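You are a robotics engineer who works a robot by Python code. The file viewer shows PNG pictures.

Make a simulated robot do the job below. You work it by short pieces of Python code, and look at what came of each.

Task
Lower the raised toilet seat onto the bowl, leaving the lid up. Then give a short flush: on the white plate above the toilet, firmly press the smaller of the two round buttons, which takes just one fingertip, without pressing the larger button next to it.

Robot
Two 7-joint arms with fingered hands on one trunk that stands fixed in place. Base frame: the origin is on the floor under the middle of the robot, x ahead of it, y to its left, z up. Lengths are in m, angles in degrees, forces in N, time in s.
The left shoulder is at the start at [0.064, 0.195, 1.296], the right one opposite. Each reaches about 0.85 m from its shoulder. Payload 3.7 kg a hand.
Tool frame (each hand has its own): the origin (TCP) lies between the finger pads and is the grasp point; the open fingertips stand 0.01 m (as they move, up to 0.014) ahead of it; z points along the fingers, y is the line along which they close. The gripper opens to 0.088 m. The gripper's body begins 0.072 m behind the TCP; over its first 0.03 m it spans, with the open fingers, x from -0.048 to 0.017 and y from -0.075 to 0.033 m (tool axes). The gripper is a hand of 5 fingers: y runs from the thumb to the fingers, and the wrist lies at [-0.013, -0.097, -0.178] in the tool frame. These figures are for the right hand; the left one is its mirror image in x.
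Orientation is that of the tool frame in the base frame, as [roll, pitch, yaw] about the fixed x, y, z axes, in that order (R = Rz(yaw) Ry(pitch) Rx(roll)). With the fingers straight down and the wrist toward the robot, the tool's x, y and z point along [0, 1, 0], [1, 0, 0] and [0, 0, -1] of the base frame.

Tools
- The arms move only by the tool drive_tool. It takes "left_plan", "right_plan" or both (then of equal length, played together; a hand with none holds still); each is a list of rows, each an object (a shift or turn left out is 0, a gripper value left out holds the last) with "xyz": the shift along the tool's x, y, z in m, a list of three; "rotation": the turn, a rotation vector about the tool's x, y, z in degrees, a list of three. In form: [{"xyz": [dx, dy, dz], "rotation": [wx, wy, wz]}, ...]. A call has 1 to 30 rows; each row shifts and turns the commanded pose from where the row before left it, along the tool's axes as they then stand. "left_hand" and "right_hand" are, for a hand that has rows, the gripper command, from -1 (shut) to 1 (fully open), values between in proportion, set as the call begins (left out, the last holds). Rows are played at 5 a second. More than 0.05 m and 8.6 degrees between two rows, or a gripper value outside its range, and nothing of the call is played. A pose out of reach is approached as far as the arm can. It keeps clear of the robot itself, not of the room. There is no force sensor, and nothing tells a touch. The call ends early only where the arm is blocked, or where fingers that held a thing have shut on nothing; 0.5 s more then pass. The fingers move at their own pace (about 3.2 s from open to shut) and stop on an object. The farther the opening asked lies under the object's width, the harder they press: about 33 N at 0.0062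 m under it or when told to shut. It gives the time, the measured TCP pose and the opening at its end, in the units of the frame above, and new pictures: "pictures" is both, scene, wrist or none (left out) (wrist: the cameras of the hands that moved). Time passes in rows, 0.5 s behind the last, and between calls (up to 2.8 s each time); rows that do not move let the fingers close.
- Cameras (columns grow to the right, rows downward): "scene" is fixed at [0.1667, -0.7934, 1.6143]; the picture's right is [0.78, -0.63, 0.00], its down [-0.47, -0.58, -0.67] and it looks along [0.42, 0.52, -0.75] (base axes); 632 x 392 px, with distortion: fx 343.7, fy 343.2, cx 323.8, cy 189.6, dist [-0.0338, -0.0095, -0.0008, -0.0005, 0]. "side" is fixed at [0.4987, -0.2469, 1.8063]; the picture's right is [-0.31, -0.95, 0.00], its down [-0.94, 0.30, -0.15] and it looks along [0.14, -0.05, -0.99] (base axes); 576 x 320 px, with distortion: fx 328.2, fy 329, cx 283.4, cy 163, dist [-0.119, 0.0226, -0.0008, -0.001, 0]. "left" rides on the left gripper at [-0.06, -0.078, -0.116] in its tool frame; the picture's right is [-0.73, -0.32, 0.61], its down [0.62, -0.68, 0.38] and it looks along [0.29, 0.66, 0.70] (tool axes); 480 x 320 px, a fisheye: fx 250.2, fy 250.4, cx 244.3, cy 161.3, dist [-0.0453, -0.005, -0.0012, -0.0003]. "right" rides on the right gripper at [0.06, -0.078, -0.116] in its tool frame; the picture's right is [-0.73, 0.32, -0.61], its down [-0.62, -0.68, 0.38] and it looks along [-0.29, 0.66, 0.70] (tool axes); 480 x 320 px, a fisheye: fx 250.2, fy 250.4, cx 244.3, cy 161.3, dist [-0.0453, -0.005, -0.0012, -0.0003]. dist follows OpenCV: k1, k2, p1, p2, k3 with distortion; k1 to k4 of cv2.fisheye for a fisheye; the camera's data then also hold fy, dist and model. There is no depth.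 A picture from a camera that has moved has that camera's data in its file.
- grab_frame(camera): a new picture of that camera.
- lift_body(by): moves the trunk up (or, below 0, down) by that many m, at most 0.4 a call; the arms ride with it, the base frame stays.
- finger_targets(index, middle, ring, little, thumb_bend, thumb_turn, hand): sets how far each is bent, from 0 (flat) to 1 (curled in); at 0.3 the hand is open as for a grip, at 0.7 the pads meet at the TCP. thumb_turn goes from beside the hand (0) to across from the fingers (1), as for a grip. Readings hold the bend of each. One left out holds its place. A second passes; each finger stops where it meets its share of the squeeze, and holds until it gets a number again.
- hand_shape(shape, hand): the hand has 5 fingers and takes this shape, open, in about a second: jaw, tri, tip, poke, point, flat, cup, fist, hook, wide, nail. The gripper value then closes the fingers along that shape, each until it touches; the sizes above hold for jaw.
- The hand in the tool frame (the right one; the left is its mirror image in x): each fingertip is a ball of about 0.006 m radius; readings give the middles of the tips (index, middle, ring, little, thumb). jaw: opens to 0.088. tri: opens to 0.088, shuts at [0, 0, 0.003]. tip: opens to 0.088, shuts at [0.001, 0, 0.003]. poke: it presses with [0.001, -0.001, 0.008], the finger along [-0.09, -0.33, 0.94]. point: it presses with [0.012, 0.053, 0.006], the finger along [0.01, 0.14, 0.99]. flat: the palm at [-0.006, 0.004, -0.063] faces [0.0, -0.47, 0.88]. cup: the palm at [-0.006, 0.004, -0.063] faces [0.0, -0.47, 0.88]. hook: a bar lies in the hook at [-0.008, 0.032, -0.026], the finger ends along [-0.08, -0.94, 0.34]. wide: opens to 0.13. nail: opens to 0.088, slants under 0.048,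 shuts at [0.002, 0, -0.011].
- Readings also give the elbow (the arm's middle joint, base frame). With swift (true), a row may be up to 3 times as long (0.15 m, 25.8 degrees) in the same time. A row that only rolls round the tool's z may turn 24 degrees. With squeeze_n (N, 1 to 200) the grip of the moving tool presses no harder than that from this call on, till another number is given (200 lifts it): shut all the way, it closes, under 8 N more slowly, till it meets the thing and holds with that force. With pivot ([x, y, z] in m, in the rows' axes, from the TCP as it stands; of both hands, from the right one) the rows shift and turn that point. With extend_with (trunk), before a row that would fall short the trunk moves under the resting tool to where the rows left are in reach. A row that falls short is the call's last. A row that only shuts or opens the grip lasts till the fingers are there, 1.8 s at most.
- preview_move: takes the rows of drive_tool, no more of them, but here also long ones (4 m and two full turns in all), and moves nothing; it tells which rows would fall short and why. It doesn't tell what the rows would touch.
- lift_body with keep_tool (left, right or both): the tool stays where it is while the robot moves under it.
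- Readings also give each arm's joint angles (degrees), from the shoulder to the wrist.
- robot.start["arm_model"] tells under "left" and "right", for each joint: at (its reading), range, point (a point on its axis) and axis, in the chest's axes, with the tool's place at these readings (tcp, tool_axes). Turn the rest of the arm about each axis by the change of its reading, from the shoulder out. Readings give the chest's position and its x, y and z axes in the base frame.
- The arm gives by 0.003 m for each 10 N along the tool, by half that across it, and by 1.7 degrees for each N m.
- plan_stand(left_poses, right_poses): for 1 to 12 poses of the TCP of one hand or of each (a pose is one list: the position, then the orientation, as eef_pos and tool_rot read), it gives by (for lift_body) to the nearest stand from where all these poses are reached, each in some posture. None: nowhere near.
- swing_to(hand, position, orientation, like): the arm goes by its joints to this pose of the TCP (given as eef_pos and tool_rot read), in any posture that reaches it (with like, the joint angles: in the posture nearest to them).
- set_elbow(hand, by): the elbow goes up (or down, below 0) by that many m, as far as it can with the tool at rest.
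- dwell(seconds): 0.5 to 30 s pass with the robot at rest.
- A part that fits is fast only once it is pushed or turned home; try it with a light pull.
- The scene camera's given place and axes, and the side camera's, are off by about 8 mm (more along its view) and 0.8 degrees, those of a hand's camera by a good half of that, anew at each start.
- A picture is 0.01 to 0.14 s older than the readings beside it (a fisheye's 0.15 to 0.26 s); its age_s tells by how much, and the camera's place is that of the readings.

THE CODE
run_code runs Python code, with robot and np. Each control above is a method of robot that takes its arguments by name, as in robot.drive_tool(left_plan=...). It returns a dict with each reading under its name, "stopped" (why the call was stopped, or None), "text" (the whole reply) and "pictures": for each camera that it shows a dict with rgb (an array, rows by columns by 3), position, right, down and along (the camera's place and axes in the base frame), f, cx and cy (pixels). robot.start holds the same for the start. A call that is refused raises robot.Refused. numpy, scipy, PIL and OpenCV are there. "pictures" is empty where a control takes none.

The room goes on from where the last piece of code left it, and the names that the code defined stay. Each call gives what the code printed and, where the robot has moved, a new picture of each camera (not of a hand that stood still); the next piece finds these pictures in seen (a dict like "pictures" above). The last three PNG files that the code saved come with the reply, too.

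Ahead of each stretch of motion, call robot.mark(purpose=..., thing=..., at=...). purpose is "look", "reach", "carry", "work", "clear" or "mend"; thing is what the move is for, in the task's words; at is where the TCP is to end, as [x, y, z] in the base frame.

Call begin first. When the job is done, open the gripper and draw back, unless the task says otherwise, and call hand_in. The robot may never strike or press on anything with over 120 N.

Request:
begin()

```text
The code runs in /workdir/runs/start0.
clock: 0.0
left_eef_pos: [0.5507, -0.0588, 1.2162]
left_tool_rot: [180.0, 0.0, 90.1]
left_opening: 0.0876
left_shape: jaw
left_bend: [0.3, 0.3, 0.3, 0.3, 0.3, 0.97]
left_fingertips: [[-0.0045, 0.0488, 0.0019], [0.0088, 0.0506, 0.0031], [0.0228, 0.05, 0.0002], [0.0363, 0.0477, -0.0157], [0.0003, -0.0497, 0.0011]]
left_joint angles: [77.1, 5.4, -53.9, 96.9, 35.6, -113.1, 61.7]
left_elbow: [0.3914, 0.2024, 1.222]
right_eef_pos: [0.3605, -0.4778, 1.172]
right_tool_rot: [180.0, 0.1, 89.9]
right_opening: 0.0878
right_shape: jaw
right_bend: [0.3, 0.3, 0.3, 0.3, 0.3, 0.97]
right_fingertips: [[0.0046, 0.0489, 0.0022], [-0.0094, 0.0501, 0.0033], [-0.0229, 0.0494, 0.0005], [-0.0358, 0.0477, -0.0155], [0.0, -0.0502, -0.0001]]
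right_joint angles: [-13.9, 57.9, 54.8, 122.8, 72.7, -97.3, 5.4]
right_elbow: [0.0338, -0.4892, 1.1385]
trunk travel left (down, up): [-0.313, 0.103]
chest position: [0.0436, 0.0003, 1.2973]
chest axes: [[0.9989, 0.0, -0.0465], [0.0, 1.0, 0.0], [0.0465, 0.0, 0.9989]]
at 0 s; pictures: scene, right, left, side
```

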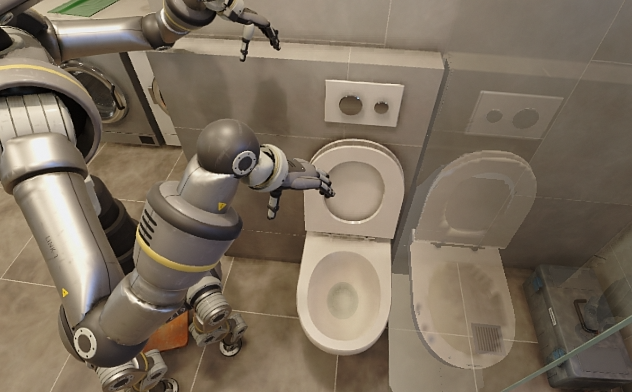

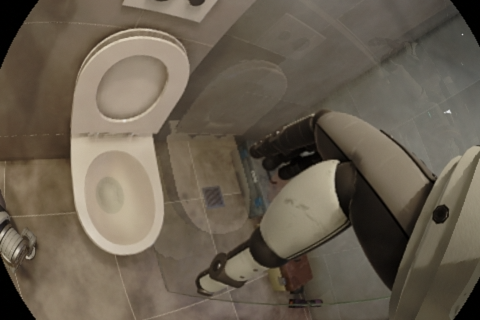

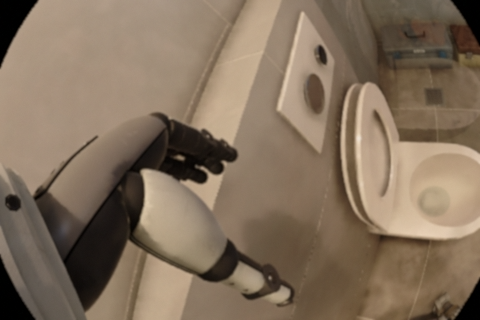

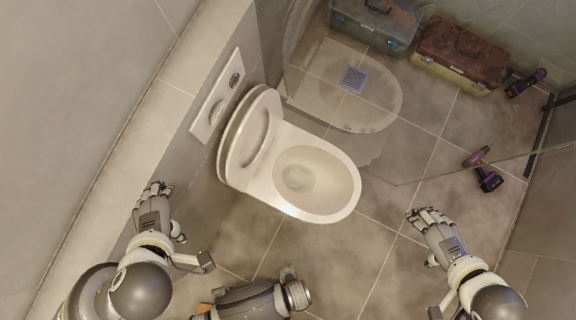

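```python
import cv2, json
from PIL import Image
S=robot.start
print(S.keys())
for k,p in S['pictures'].items():
    print(k,{a:(b if a!='rgb' else b.shape) for a,b in p.items()})
print(S['arm_model'])
def save(p,name,box=None,sc=3):
    im=p['rgb']
    if box: im=im[box[1]:box[3],box[0]:box[2]]
    im=cv2.resize(im,None,fx=sc,fy=sc,interpolation=cv2.INTER_CUBIC)
    Image.fromarray(im).save(name)
P0=S['pictures']
save(P0['scene'],'scene.png',sc=2.5)
save(P0['side'],'side.png',sc=3)
save(P0['right'],'right.png',sc=3)
```

```text
dict_keys(['stopped', 'text', 'clock', 'left_eef_pos', 'left_tool_rot', 'left_opening', 'left_shape', 'left_bend', 'left_fingertips', 'left_joint angles', 'left_elbow', 'right_eef_pos', 'right_tool_rot', 'right_opening', 'right_shape', 'right_bend', 'right_fingertips', 'right_joint angles', 'right_elbow', 'trunk travel left (down, up)', 'chest position', 'chest axes', 'pictures', 'arm_model'])
scene {'position': array([ 0.1667, -0.7934,  1.6143]), 'right': array([ 0.7797, -0.6262,  0.    ]), 'down': array([-0.4672, -0.5818, -0.6658]), 'along': array([ 0.4169,  0.5191, -0.7461]), 'f': 343.7, 'cx': 323.8, 'cy': 189.6, 'fy': 343.2, 'dist': array([-0.0338, -0.0095, -0.0008, -0.0005,  0.    ]), 'model': 'radial', 'age_s': 0.125, 'rgb': (392, 632, 3)}
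right {'position': array([ 0.2828, -0.4181,  1.2873]), 'right': array([ 0.3219, -0.7263,  0.6073]), 'down': array([-0.6815, -0.6231, -0.3839]), 'along': array([ 0.6572, -0.2903, -0.6955]), 'f': 250.2, 'cx': 244.3, 'cy': 161.3, 'fy': 250.4, 'dist': array([-0.0453, -0.005 , -0.0012, -0.0003]), 'model': 'fisheye', 'age_s': 0.256, 'rgb': (320, 480, 3)}
left {'position': array([ 0.4732, -0.1197,  1.3322]), 'right': array([-0.3231, -0.7269, -0.606 ]), 'down': array([-0.683 ,  0.6224, -0.3824]), 'along': array([ 0.6551,  0.2903, -0.6976]), 'f': 250.2, 'cx': 244.3, 'cy': 161.3, 'fy': 250.4, 'dist': array([-0.0453, -0.005 , -0.0012, -0.0003]), 'model': 'fisheye', 'age_s': 0.192, 'rgb': (320, 480, 3)}
side {'position': array([ 0.4987, -0.2469,  1.8063]), 'right': array([-0.3073, -0.9516,  0.    ]), 'down': array([-0.9411,  0.3039, -0.148 ]), 'along': array([ 0.1408, -0.0455, -0.989 ]), 'f': 328.2, 'cx': 283.4, 'cy': 163.0, 'fy': 329.0, 'dist': array([-0.119 ,  0.0226, -0.0008, -0.001 ,  0.    ]), 'model': 'radial', 'age_s': 0.112, 'rgb': (320, 576, 3)}
{'left': {'at': [77.11, 5.41, -53.88, 96.93, 35.59, -113.08, 61.69], 'range': [[-66.0, 170.0], [-23.0, 147.0], [-147.0, 147.0], [2.0, 144.0], [-164.0, 164.0], [-115.0, 115.0], [-172.0, 172.0]], 'point': [[0.02, 0.125, 0.0], [0.02, 0.195, 0.0], [0.1169, 0.2044, -0.0222], [0.3491, 0.2023, -0.0572], [0.3873, 0.1226, -0.0047], [0.4055, -0.0466, 0.1165], [0.4406, -0.0466, 0.0741]], 'axis': [[0.0, -1.0, 0.0], [0.2231, 0.0, 0.9748], [-0.9704, -0.0943, 0.2221], [-0.126, -0.5868, -0.7999], [-0.0871, 0.8097, -0.5803], [-0.6776, -0.4752, -0.5613], [-0.6377, -0.0007, 0.7703]], 'slides': [False, False, False, False, False, False, False], 'tcp': [0.5105, -0.0591, -0.0567], 'tool_axes': [[-0.0012, 1.0, -0.0001], [0.999, 0.0012, 0.0457], [0.0457, -0.0001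, -0.999]]}, 'right': {'at': [-13.91, 57.9, 54.77, 122.79, 72.75, -97.28, 5.44], 'range': [[-66.0, 170.0], [-23.0, 147.0], [-147.0, 147.0], [2.0, 144.0], [-164.0, 164.0], [-115.0, 115.0], [-172.0, 172.0]], 'point': [[0.02, -0.125, 0.0], [0.02, -0.195, 0.0], [0.0072, -0.2796, -0.0515], [-0.0007, -0.49, -0.1557], [0.0747, -0.5091, -0.0885], [0.2167, -0.4895, 0.0635], [0.2517, -0.4895, 0.0211]], 'axis': [[0.0, -1.0, 0.0], [-0.9707, 0.0, 0.2404], [-0.1277, -0.8472, -0.5158], [-0.6754, -0.3065, 0.6707], [0.6797, 0.094, 0.7274], [0.0728, -0.9955, 0.0606], [0.6379, -0.0002, -0.7701]], 'slides': [False, False, False, False, False, False, False], 'tcp': [0.3216, -0.4769, -0.1097], 'tool_axes': [[0.0002, 1.0, -0.0001], [0.9989, -0.0002, 0.0459], [0.0459, -0.0001, -0.9989]]}}
at 0 s; pictures: scene.png, side.png, right.png
```

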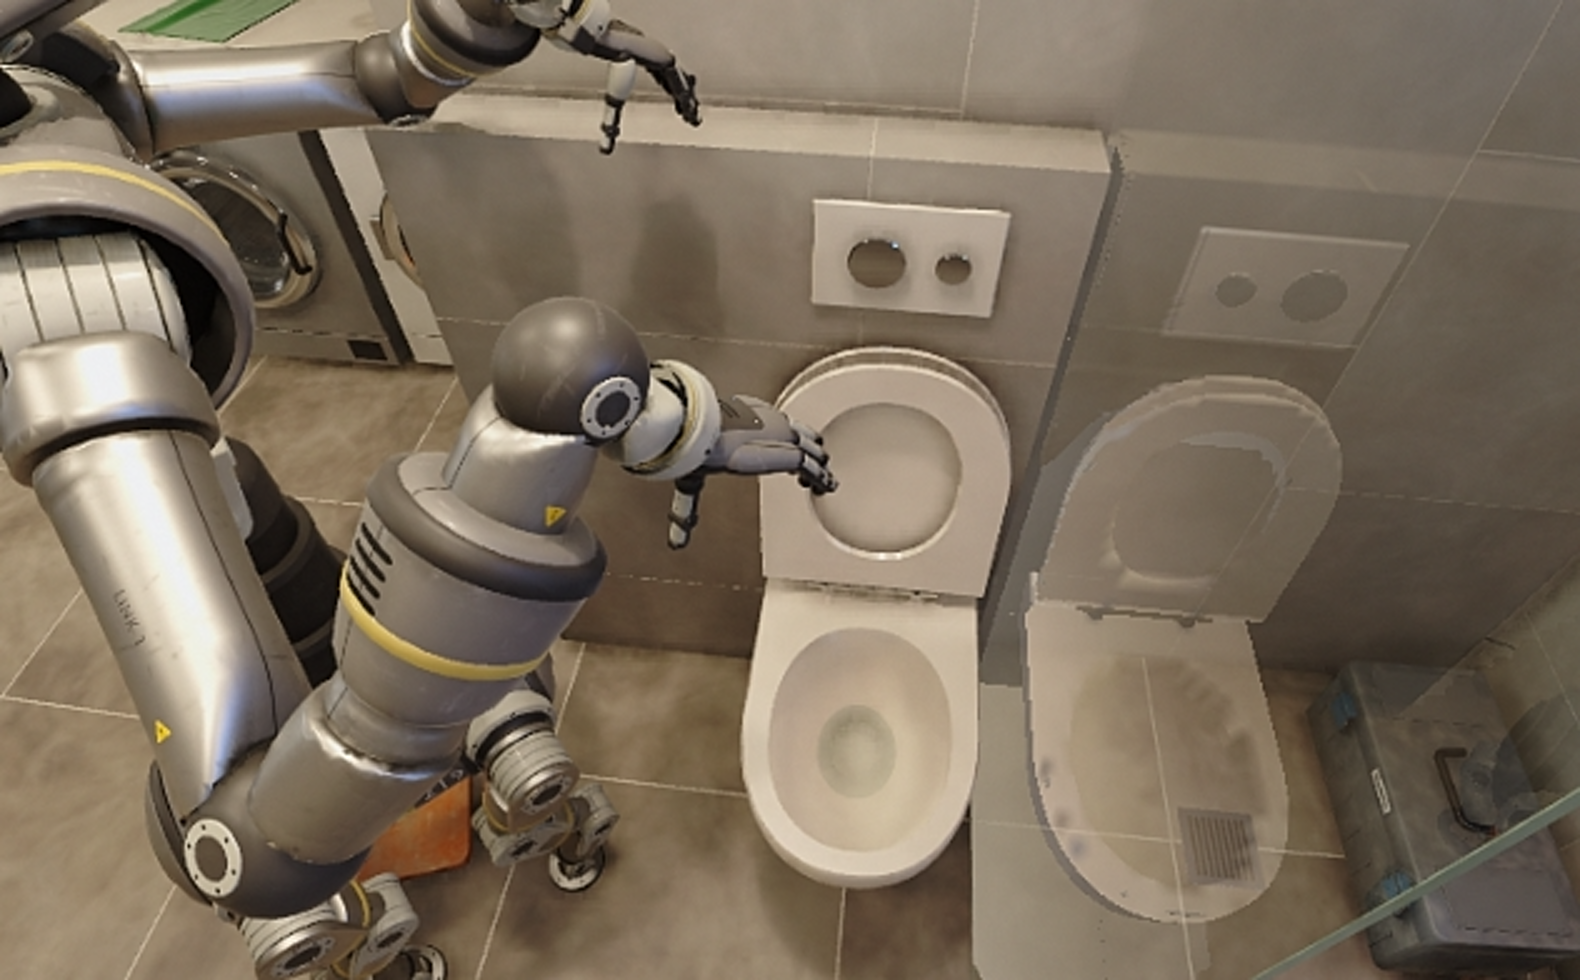

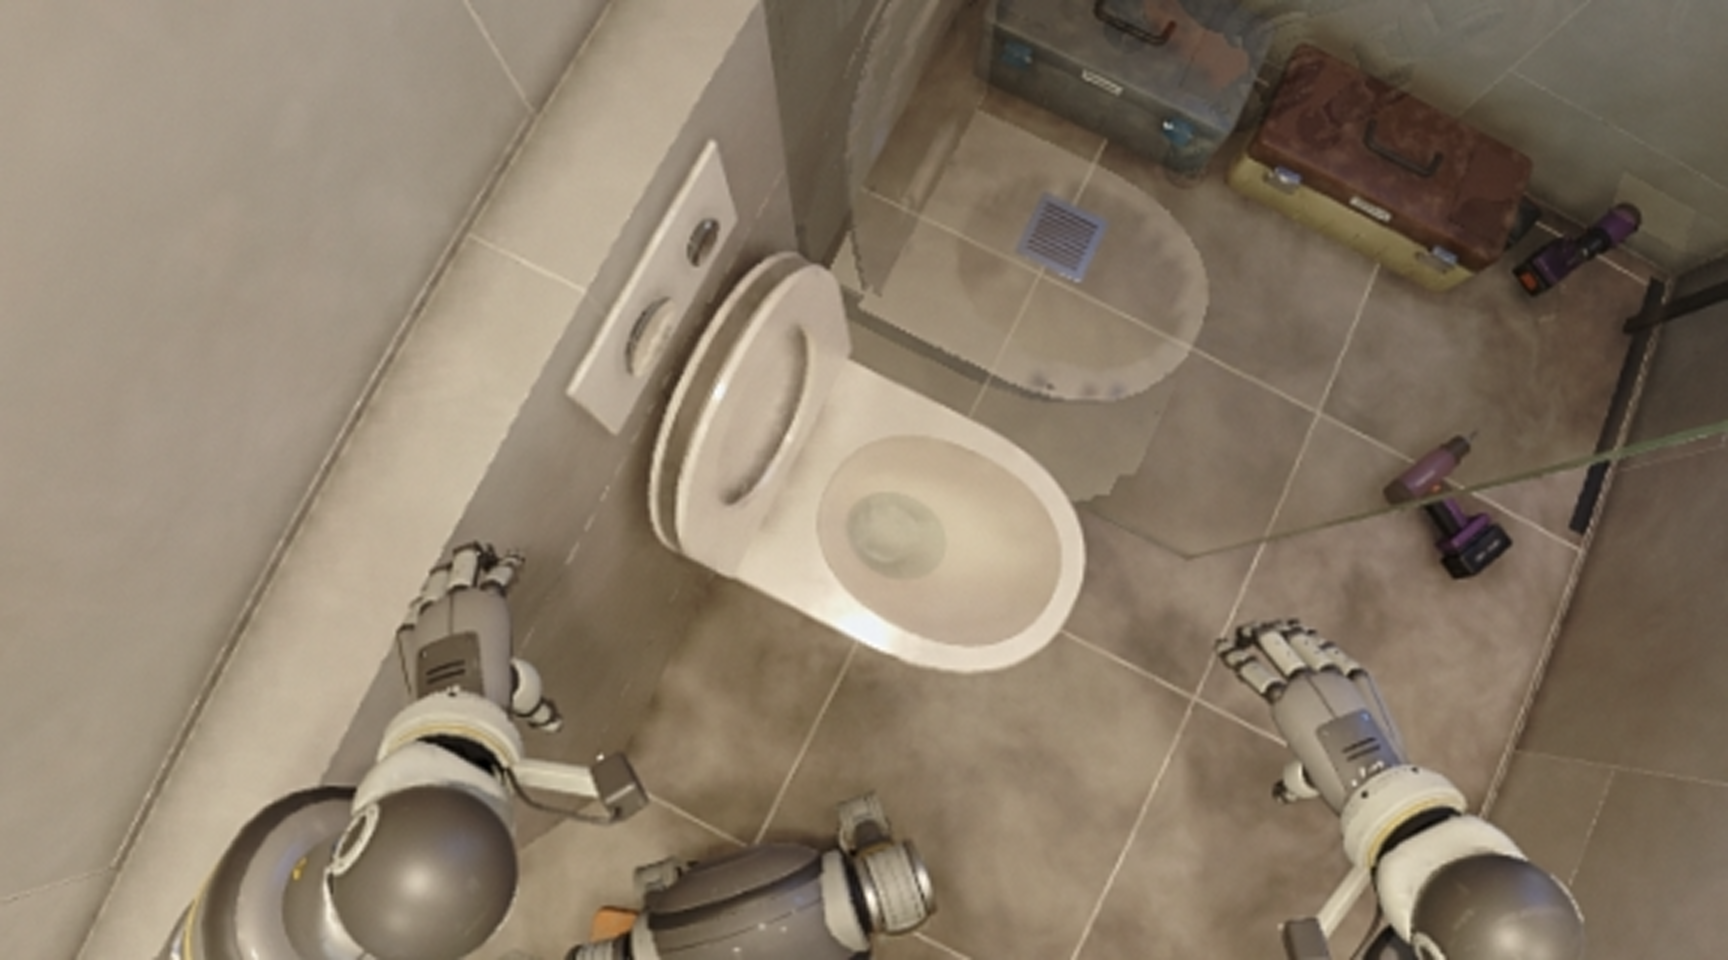

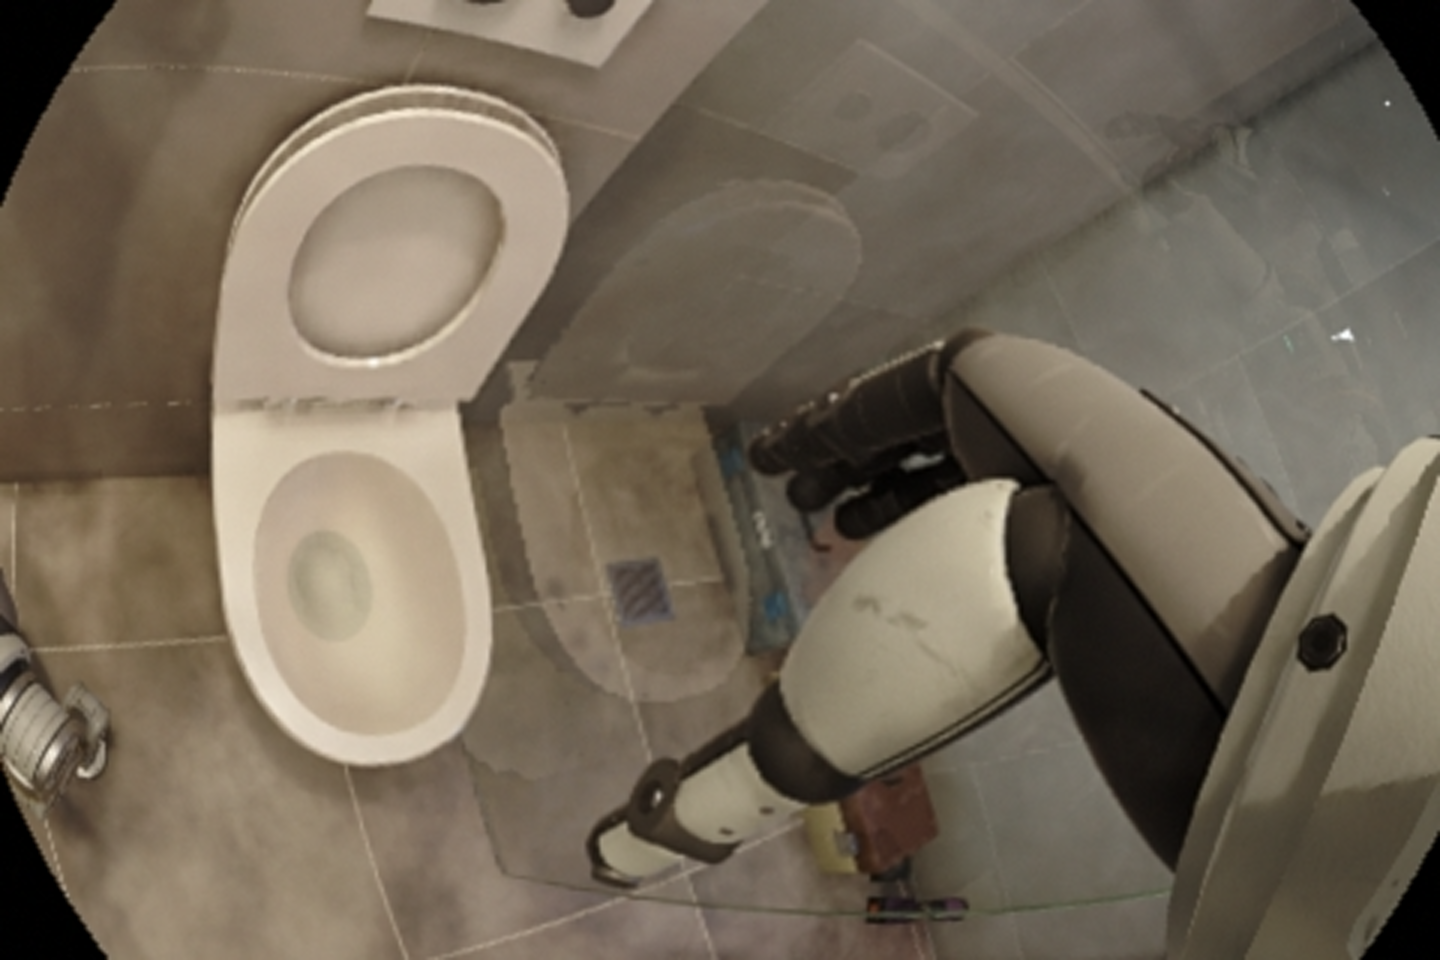

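```python
def grid_save(p,name,box,sc=8,pts=None,step=10):
    im=p['rgb'][box[1]:box[3],box[0]:box[2]]
    im=cv2.resize(im,None,fx=sc,fy=sc,interpolation=cv2.INTER_CUBIC).copy()
    for u in range((box[0]//step+1)*step,box[2],step):
        x=int((u-box[0]+0.5)*sc); cv2.line(im,(x,0),(x,8),(255,255,0),1); cv2.putText(im,str(u),(x-12,20),0,0.4,(255,255,0),1)
    for v in range((box[1]//step+1)*step,box[3],step):
        y=int((v-box[1]+0.5)*sc); cv2.line(im,(0,y),(8,y),(255,255,0),1); cv2.putText(im,str(v),(10,y+4),0,0.4,(255,255,0),1)
    if pts is not None:
        for q,col in pts:
            for u,v in q:
                cv2.circle(im,(int((u-box[0]+.5)*sc),int((v-box[1]+.5)*sc)),1,col,-1)
    Image.fromarray(im).save(name)
grid_save(P0['scene'],'a.png',(290,65,430,255),6)
grid_save(P0['side'],'b.png',(175,35,375,235),6)
grid_save(P0['left'],'c.png',(260,0,480,250),5)
```

```text
at 0 s; pictures: a.png, b.png, c.png
```

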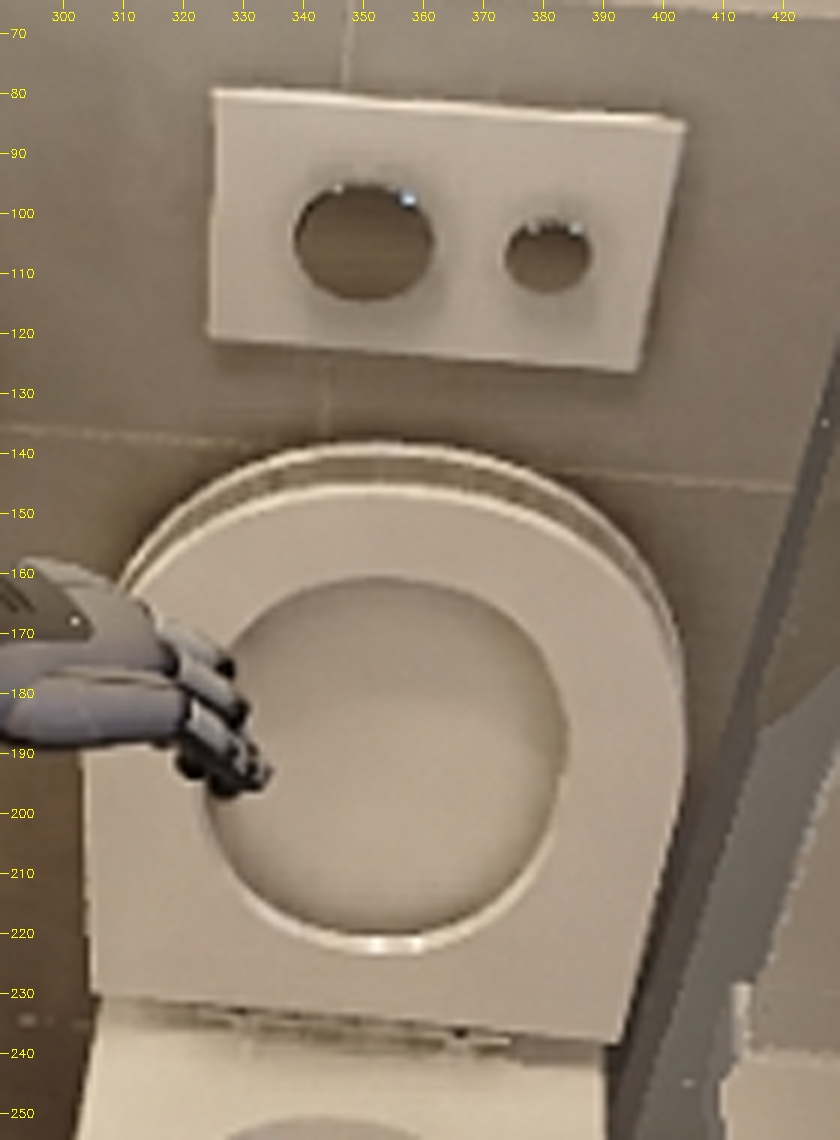

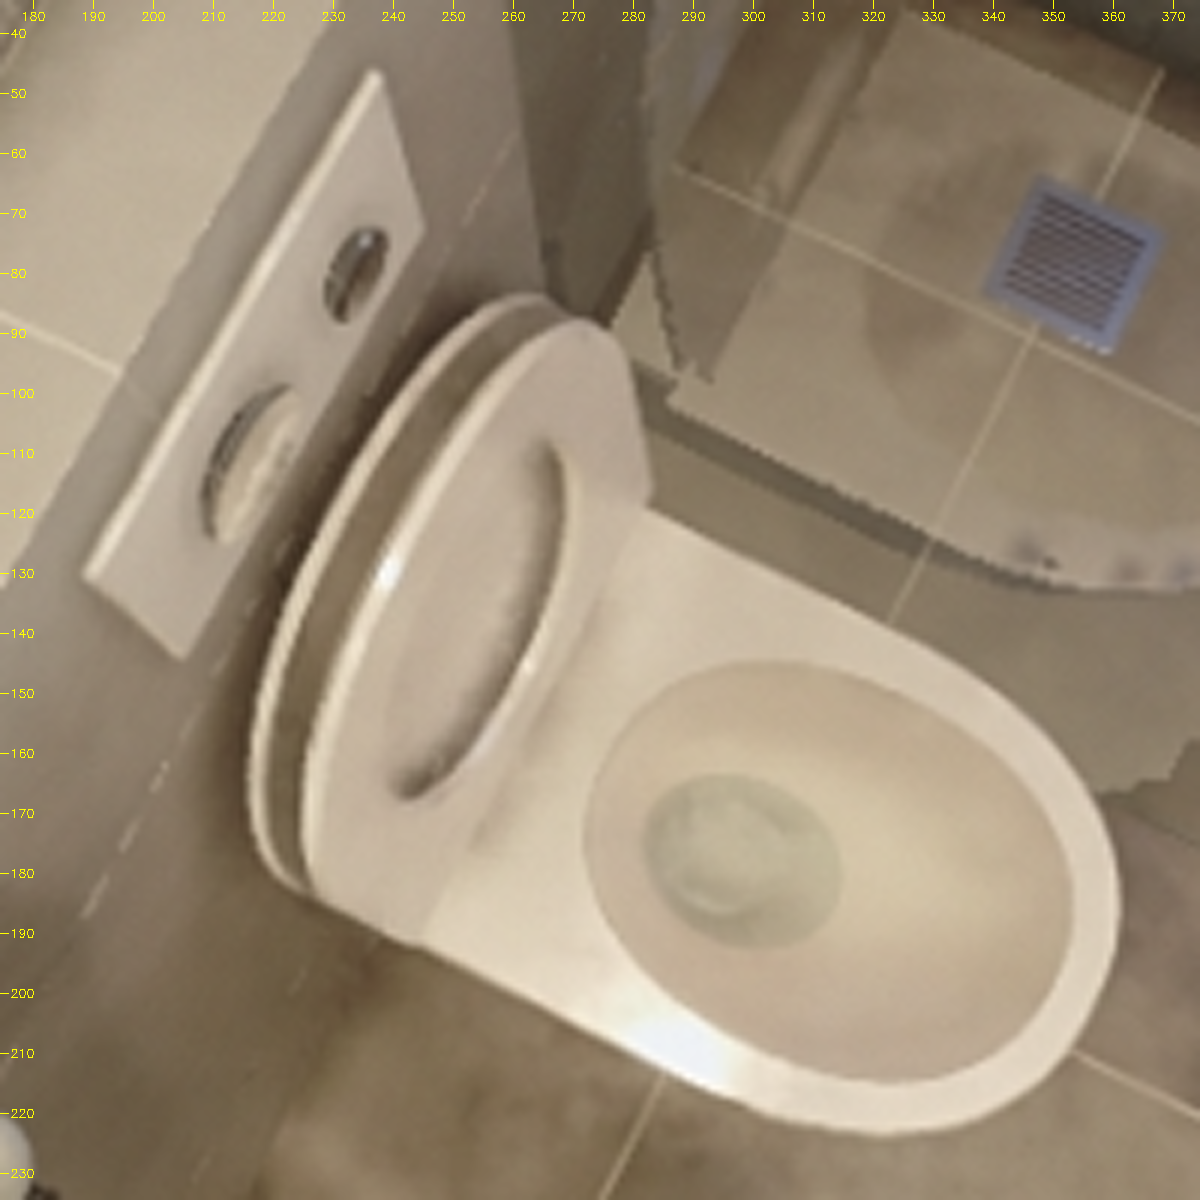

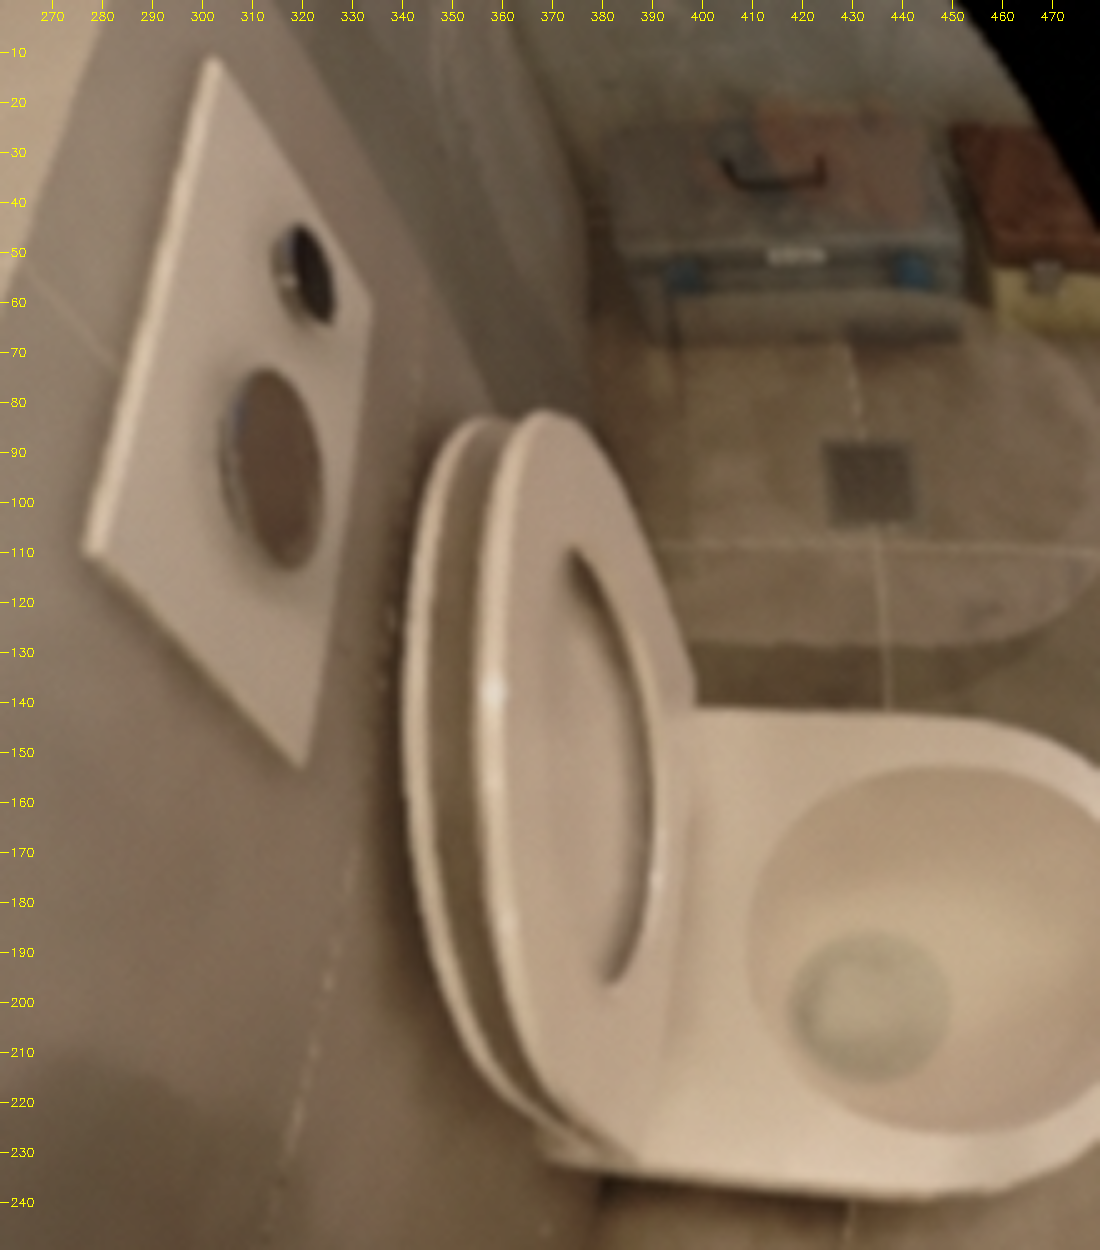

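```python
from scipy.spatial.transform import Rotation as Rot
from scipy.optimize import least_squares
np.set_printoptions(precision=4,suppress=True,linewidth=150)
def camR(p):
    R=np.array([p['right'],p['down'],p['along']]).T
    U,_,V=np.linalg.svd(R); return U@V
def Kof(p): return np.array([[p['f'],0,p['cx']],[0,p['fy'],p['cy']],[0,0,1.]])
def proj(p,X):
    X=np.atleast_2d(X).astype(float)
    Xc=(X-p['position'])@camR(p)
    d=p['dist']
    if p['model']=='fisheye':
        r=np.hypot(Xc[:,0],Xc[:,1]); th=np.arctan2(r,Xc[:,2])
        td=th*(1+d[0]*th**2+d[1]*th**4+d[2]*th**6+d[3]*th**8)
        x=Xc[:,0]/np.maximum(r,1e-9)*td; y=Xc[:,1]/np.maximum(r,1e-9)*td
    else:
        a=Xc[:,0]/Xc[:,2]; b=Xc[:,1]/Xc[:,2]; r2=a*a+b*b
        k=1+d[0]*r2+d[1]*r2**2+d[4]*r2**3
        x=a*k+2*d[2]*a*b+d[3]*(r2+2*a*a); y=b*k+d[2]*(r2+2*b*b)+2*d[3]*a*b
    return np.c_[x*p['f']+p['cx'],y*p['fy']+p['cy']]
def ray(p,uv):
    uv=np.array(uv,float).reshape(-1,1,2)
    if p['model']=='fisheye': n=cv2.fisheye.undistortPoints(uv,Kof(p),np.array(p['dist']))
    else: n=cv2.undistortPointsIter(uv,Kof(p),np.array(p['dist']),None,None,(3,50,1e-9))
    n=n.reshape(-1,2); d=np.c_[n,np.ones(len(n))]@camR(p).T
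    return d/np.linalg.norm(d,axis=1,keepdims=True)
def tri(obs):
    A=np.zeros((3,3));b=np.zeros(3)
    for p,uv in obs:
        d=ray(p,uv)[0];M=np.eye(3)-np.outer(d,d);A+=M;b+=M@p['position']
    X=np.linalg.solve(A,b)
    return X,[np.round(proj(p,X)[0]-uv,1) for p,uv in obs]
def onplane(p,uv,n,c):
    d=ray(p,uv);n=np.array(n);t=(c-p['position']@n)/(d@n);return p['position']+d*t[:,None]
def px(box,sc,x,y): return (box[0]+x/sc-.5,box[1]+y/sc-.5)
sA=lambda x,y:px((290,65),6,x,y); sB=lambda x,y:px((175,35),6,x,y); sC=lambda x,y:px((260,0),5,x,y)
grid_save(P0['right'],'a.png',(60,0,240,150),7)
grid_save(P0['right'],'b.png',(60,120,260,320),6)
grid_save(P0['scene'],'c.png',(280,220,540,392),5)
for n,o in dict(TL=[sA(214,98),sB(94,580),sC(101,556)],TR=[sA(686,129),sB(381,73),sC(218,58)],BL=[sA(207,336),sB(181,660),sC(303,768)],BR=[sA(637,373),sB(425,229),sC(373,303)],sm=[sA(549,263),sB(362,277),sC(314,274)],big=[sA(364,247),sB(258,468),sC(280,469)]).items():
    print(n,tri(list(zip([P0['scene'],P0['side'],P0['left']],o))))
```

```text
TL (array([ 0.7333, -0.0997,  1.0857]), [array([ 1.2, -0.5]), array([-0.1,  1.2]), array([0.2, 0.7])])
TR (array([ 0.8917, -0.2625,  1.0923]), [array([ 2.2, -2.3]), array([0.5, 2.1]), array([0.9, 2. ])])
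BL (array([ 0.7298, -0.0998,  0.9451]), [array([ 1.3, -0.2]), array([0.3, 1.6]), array([-1.1,  0.1])])
BR (array([ 0.8907, -0.2626,  0.9456]), [array([ 2. , -1.3]), array([0.2, 1.8]), array([0.1, 1.1])])
sm (array([ 0.8452, -0.2305,  1.0176]), [array([ 2.1, -1.7]), array([0.6, 1.8]), array([0.2, 1.9])])
big (array([ 0.78  , -0.1638,  1.0163]), [array([ 1.6, -0.9]), array([-0.2,  1.5]), array([0.4, 1. ])])
at 0 s; pictures: a.png, b.png, c.png
```

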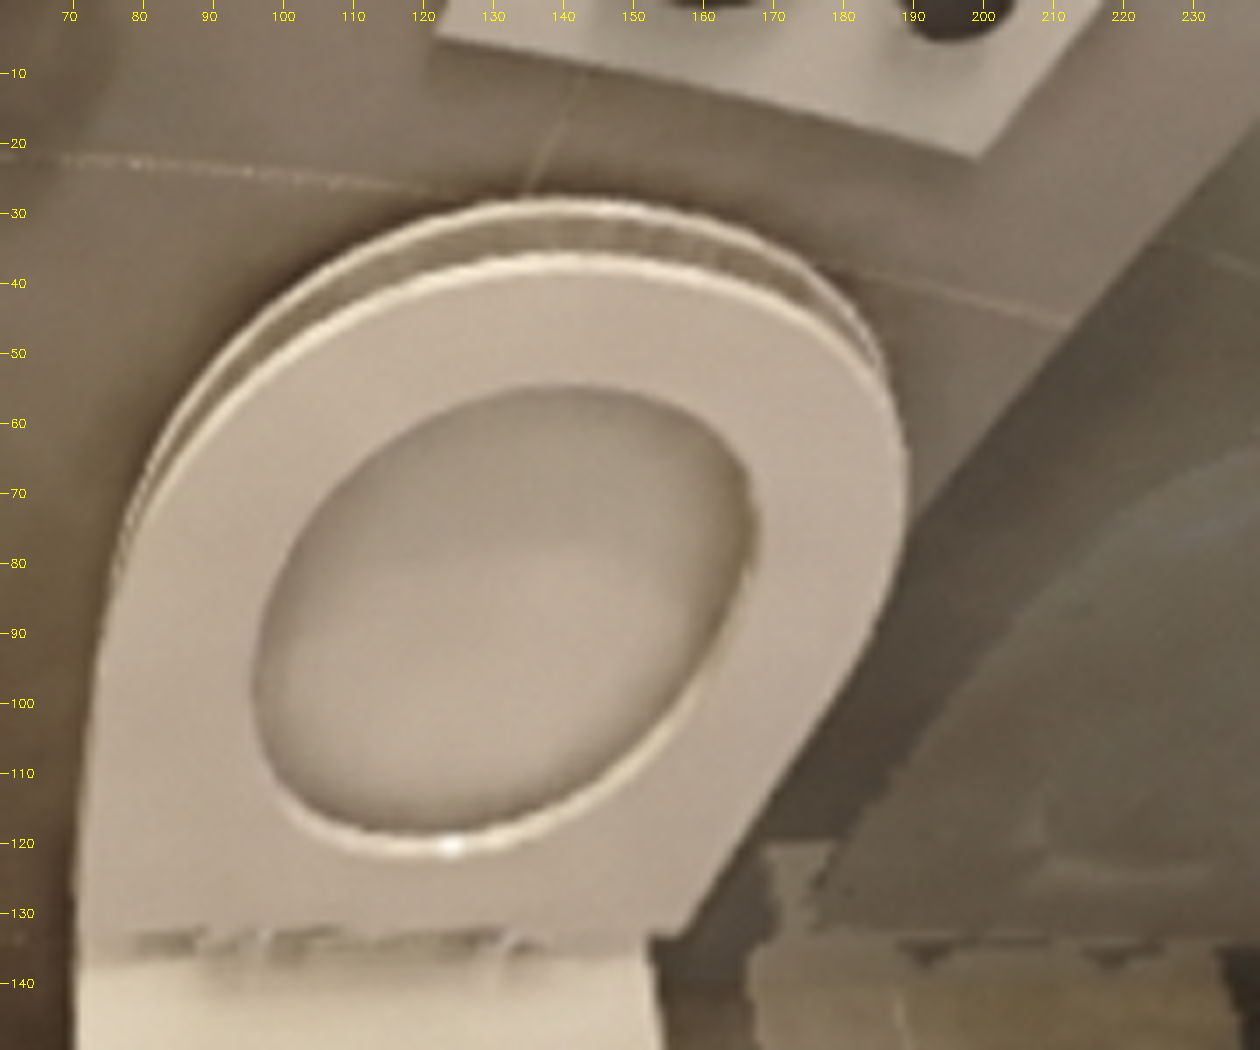

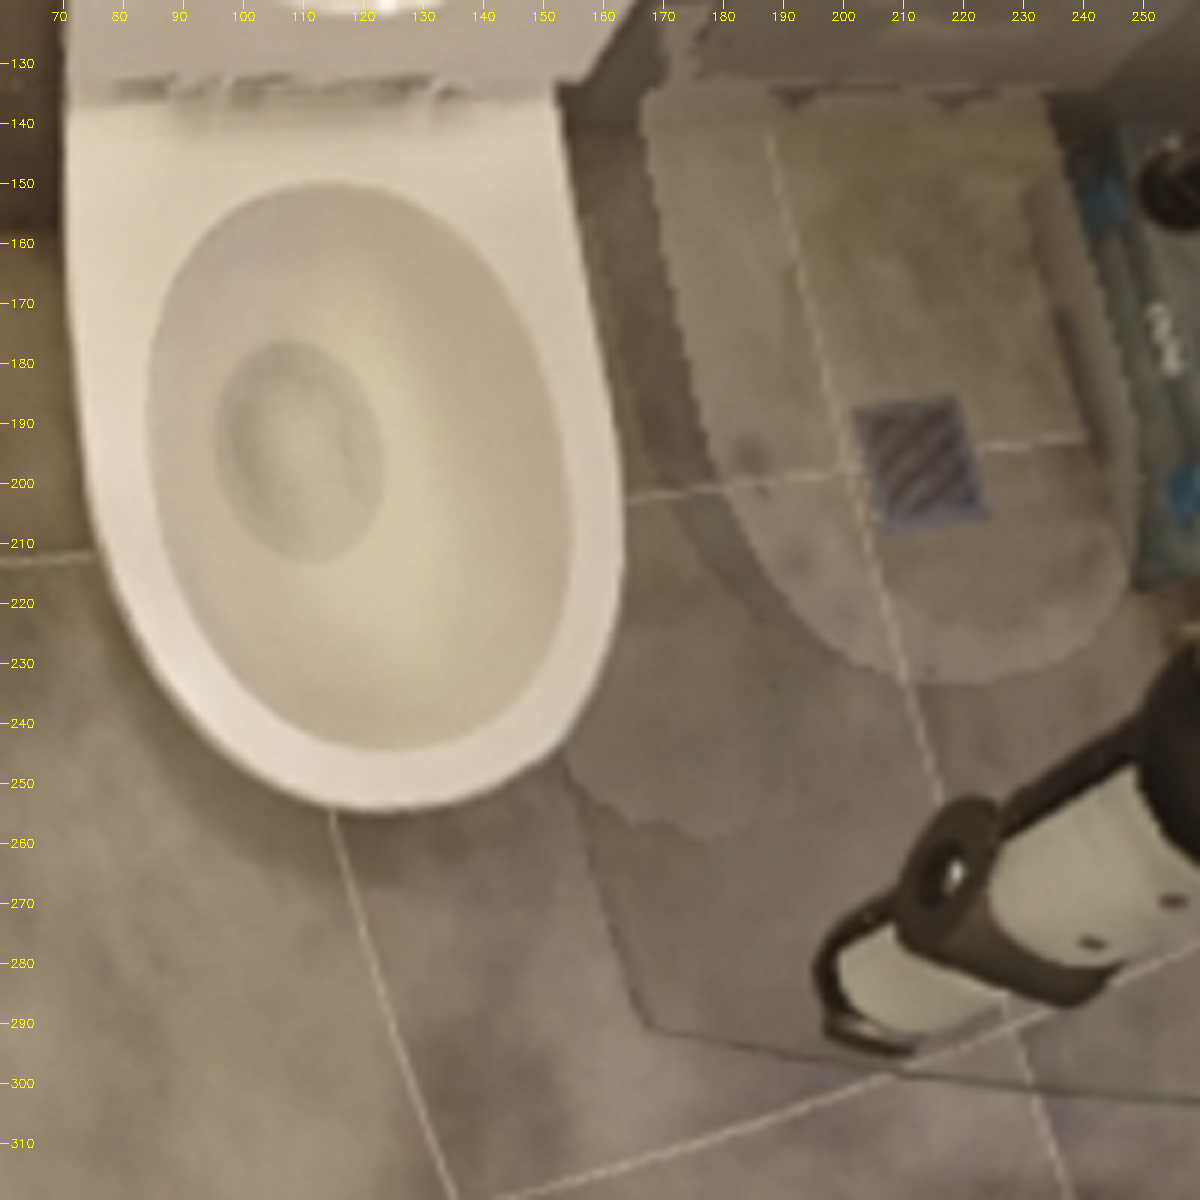

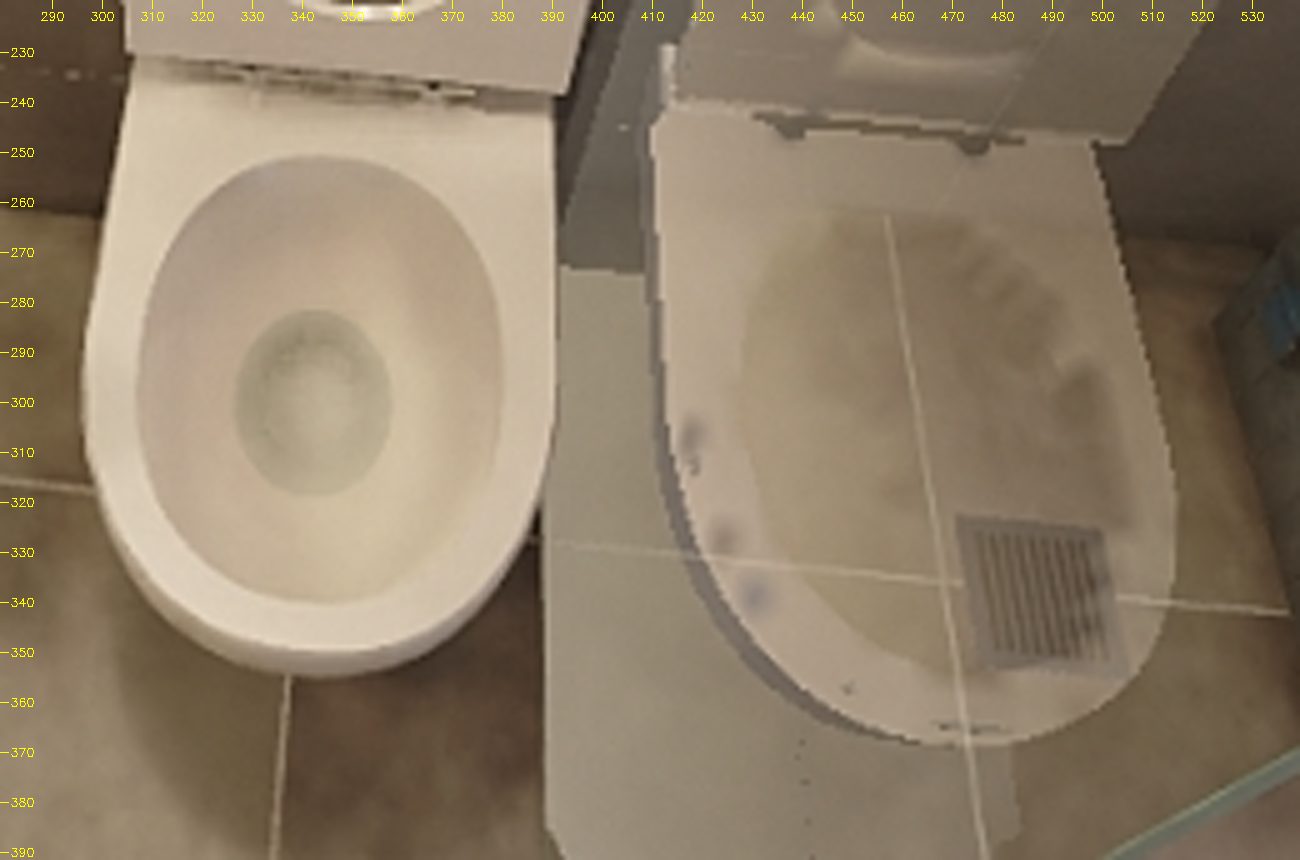

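```python
rA=lambda x,y:px((60,0),7,x,y); rB=lambda x,y:px((60,120),6,x,y); sD=lambda x,y:px((280,220),5,x,y)
f3=lambda x,y:px((0,0),3,x,y); f25=lambda x,y:px((0,0),2.5,x,y)
OBS={
'TL':dict(scene=sA(214,98),side=sB(94,580),left=sC(101,556)),
'TR':dict(scene=sA(686,129),side=sB(381,73),left=sC(218,58)),
'BL':dict(scene=sA(207,336),side=sB(181,660),left=sC(303,768),right=rA(436,34)),
'BR':dict(scene=sA(637,373),side=sB(425,229),left=sC(373,303),right=rA(977,159)),
'sm':dict(scene=sA(549,263),side=sB(362,277),left=sC(314,274)),
'big':dict(scene=sA(364,247),side=sB(258,468),left=sC(280,469)),
'd1':dict(scene=sD(956,514),side=sB(981,293),left=sC(828,524),right=rB(851,404)),
'd2':dict(scene=sD(1106,528),side=sB(1042,171),left=sC(824,440),right=rB(958,395)),
'd3':dict(scene=sD(1132,678),side=sB(1168,232),left=sC(911,441),right=rB(991,519)),
'd4':dict(scene=sD(975,668),side=sB(1112,355),left=sC(917,526),right=rB(880,535)),
'sBR':dict(scene=sA(621,1043),side=sB(654,494),left=sC(697,684),right=rA(682,936)),
'sBL':dict(scene=sA(92,992),right=rA(76,932)),
'gl':dict(side=f3(1190,558),right=rB(648,1026)),
't1':dict(side=f3(1197,697),right=f3(414,969)),
't2':dict(side=f3(1318,413),right=rB(1012,1021)),
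}
del OBS['t1']
names=['scene','side','left','right']
def adj(p,d):
    q=dict(p); R=Rot.from_rotvec(d[3:]).as_matrix()@camR(p)
    q['position']=p['position']+d[:3]; q['right'],q['down'],q['along']=R.T; return q
keys=list(OBS)
X0={k:tri([(P0[c],uv) for c,uv in OBS[k].items()])[0] for k in keys}
def res(x):
    C={c:adj(P0[c],x[6*i:6*i+6]) for i,c in enumerate(names)}
    X={k:x[24+3*i:27+3*i] for i,k in enumerate(keys)}
    r=[]
    for i,c in enumerate(names):
        s=1 if i<2 else .55
        r+=list(x[6*i:6*i+3]/(0.006*s))+list(x[6*i+3:6*i+6]/np.radians(.55*s))
    for k in keys:
        for c,uv in OBS[k].items(): r+=list((proj(C[c],X[k])[0]-uv)/.5)
    for k in ['d1','d2','d3','d4','t2']: r.append((X[k][2]-0.001)/.002)
    r+=[(X['TL'][2]-X['TR'][2])/.0005,(X['BL'][2]-X['BR'][2])/.0005,(X['sBL'][2]-X['sBR'][2])/.0005]
    r+=list((X['TL']-X['BL'])[:2]/.0005)+list((X['TR']-X['BR'])[:2]/.0005)
    return np.array(r)
sol=least_squares(res,np.r_[np.zeros(24),np.concatenate([X0[k] for k in keys])],loss='soft_l1')
x=sol.x
C={c:adj(P0[c],x[6*i:6*i+6]) for i,c in enumerate(names)}
X={k:x[24+3*i:27+3*i] for i,k in enumerate(keys)}
for i,c in enumerate(names): print(c,x[6*i:6*i+3],np.degrees(x[6*i+3:6*i+6]))
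for k in keys: print(k,X0[k],X[k],[np.round(proj(C[c],X[k])[0]-uv,1) for c,uv in OBS[k].items()])
for a,b in [('TL','TR'),('BL','BR'),('sBL','sBR'),('d1','d2')]:
    d=X[b]-X[a];print(np.degrees(np.arctan2(d[1],d[0])),np.linalg.norm(d))
```

```text
scene [-0.0011 -0.0018  0.011 ] [-0.3642 -0.2907  0.2911]
side [-0.0041 -0.0004 -0.0053] [ 0.2497  0.0194 -0.0554]
left [ 0.0048 -0.0009 -0.0023] [ 0.5135  0.1721 -0.1723]
right [-0.0015  0.0017  0.0015] [-0.2833 -0.1297  0.3191]
TL [ 0.7333 -0.0997  1.0857] [ 0.7268 -0.1005  1.0951] [array([-0.4, -0.2]), array([-0.2,  0.2]), array([-0.3, -0.3])]
TR [ 0.8917 -0.2625  1.0923] [ 0.8876 -0.2604  1.0953] [array([0.1, 0. ]), array([0. , 0.2]), array([0.2, 0.6])]
BL [ 0.7295 -0.1007  0.9471] [ 0.7268 -0.1003  0.9505] [array([0.3, 0.7]), array([ 0.6, -0. ]), array([-0., -0.]), array([-0.2,  0. ])]
BR [ 0.8906 -0.2628  0.946 ] [ 0.8874 -0.2604  0.9503] [array([0., 0.]), array([-0.1, -0.1]), array([-0.1, -0.2]), array([ 0.1, -0.1])]
sm [ 0.8452 -0.2305  1.0176] [ 0.8409 -0.2288  1.0233] [array([ 0.1, -0.4]), array([ 0.3, -0. ]), array([-0. ,  0.3])]
big [ 0.78   -0.1638  1.0163] [ 0.7757 -0.1627  1.0229] [array([-0. , -0.1]), array([-0.5, -0.1]), array([ 0.4, -0. ])]
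d1 [ 1.0864 -0.767   0.0239] [ 1.0986 -0.7693  0.0013] [array([ 0.1, -0.1]), array([ 0.1, -0.5]), array([-0. ,  1.1]), array([-0. ,  0.3])]
d2 [ 1.1843 -0.8676  0.0175] [ 1.1968 -0.8694  0.001 ] [array([-0.3,  0.3]), array([0.1, 0.1]), array([-1. , -0.4]), array([ 0.2, -0. ])]
d3 [ 1.0905 -0.9636  0.0116] [ 1.0982 -0.9647  0.0009] [array([0.1, 0.1]), array([-0.1,  0.4]), array([ 0.1, -0.2]), array([-0.1, -0.6])]
d4 [ 0.9961 -0.8657  0.0078] [ 0.9981 -0.8665  0.0008] [array([ 0.5, -0.6]), array([-0.3,  0.1]), array([1.9, 1.3]), array([0.5, 0.1])]
sBR [ 0.8725 -0.3694  0.4562] [ 0.8749 -0.3666  0.453 ] [array([-0.5,  0.3]), array([ 0.3, -0.3]), array([-0.2, -0.6]), array([-0.5, -0.1])]
sBL [ 0.6148 -0.1148  0.4634] [ 0.6208 -0.1109  0.453 ] [array([-0.1, -0. ]), array([ 0.1, -0. ])]
gl [ 0.4388 -0.9062 -0.0659] [ 0.4358 -0.8818 -0.0043] [array([-0.2,  0. ]), array([0.1, 0.1])]
t2 [ 0.6294 -1.2726 -0.0807] [ 0.6165 -1.2218  0.0011] [array([ 0. , -0.1]), array([-0.1,  0.1])]
-44.84215808049444 0.22676232009057254
-44.91562538736492 0.22677846169311813
-45.17895296809978 0.3604273699334863
-45.53435949780948 0.1402476158804735
at 0 s; pictures: none, as the robot has not moved
```

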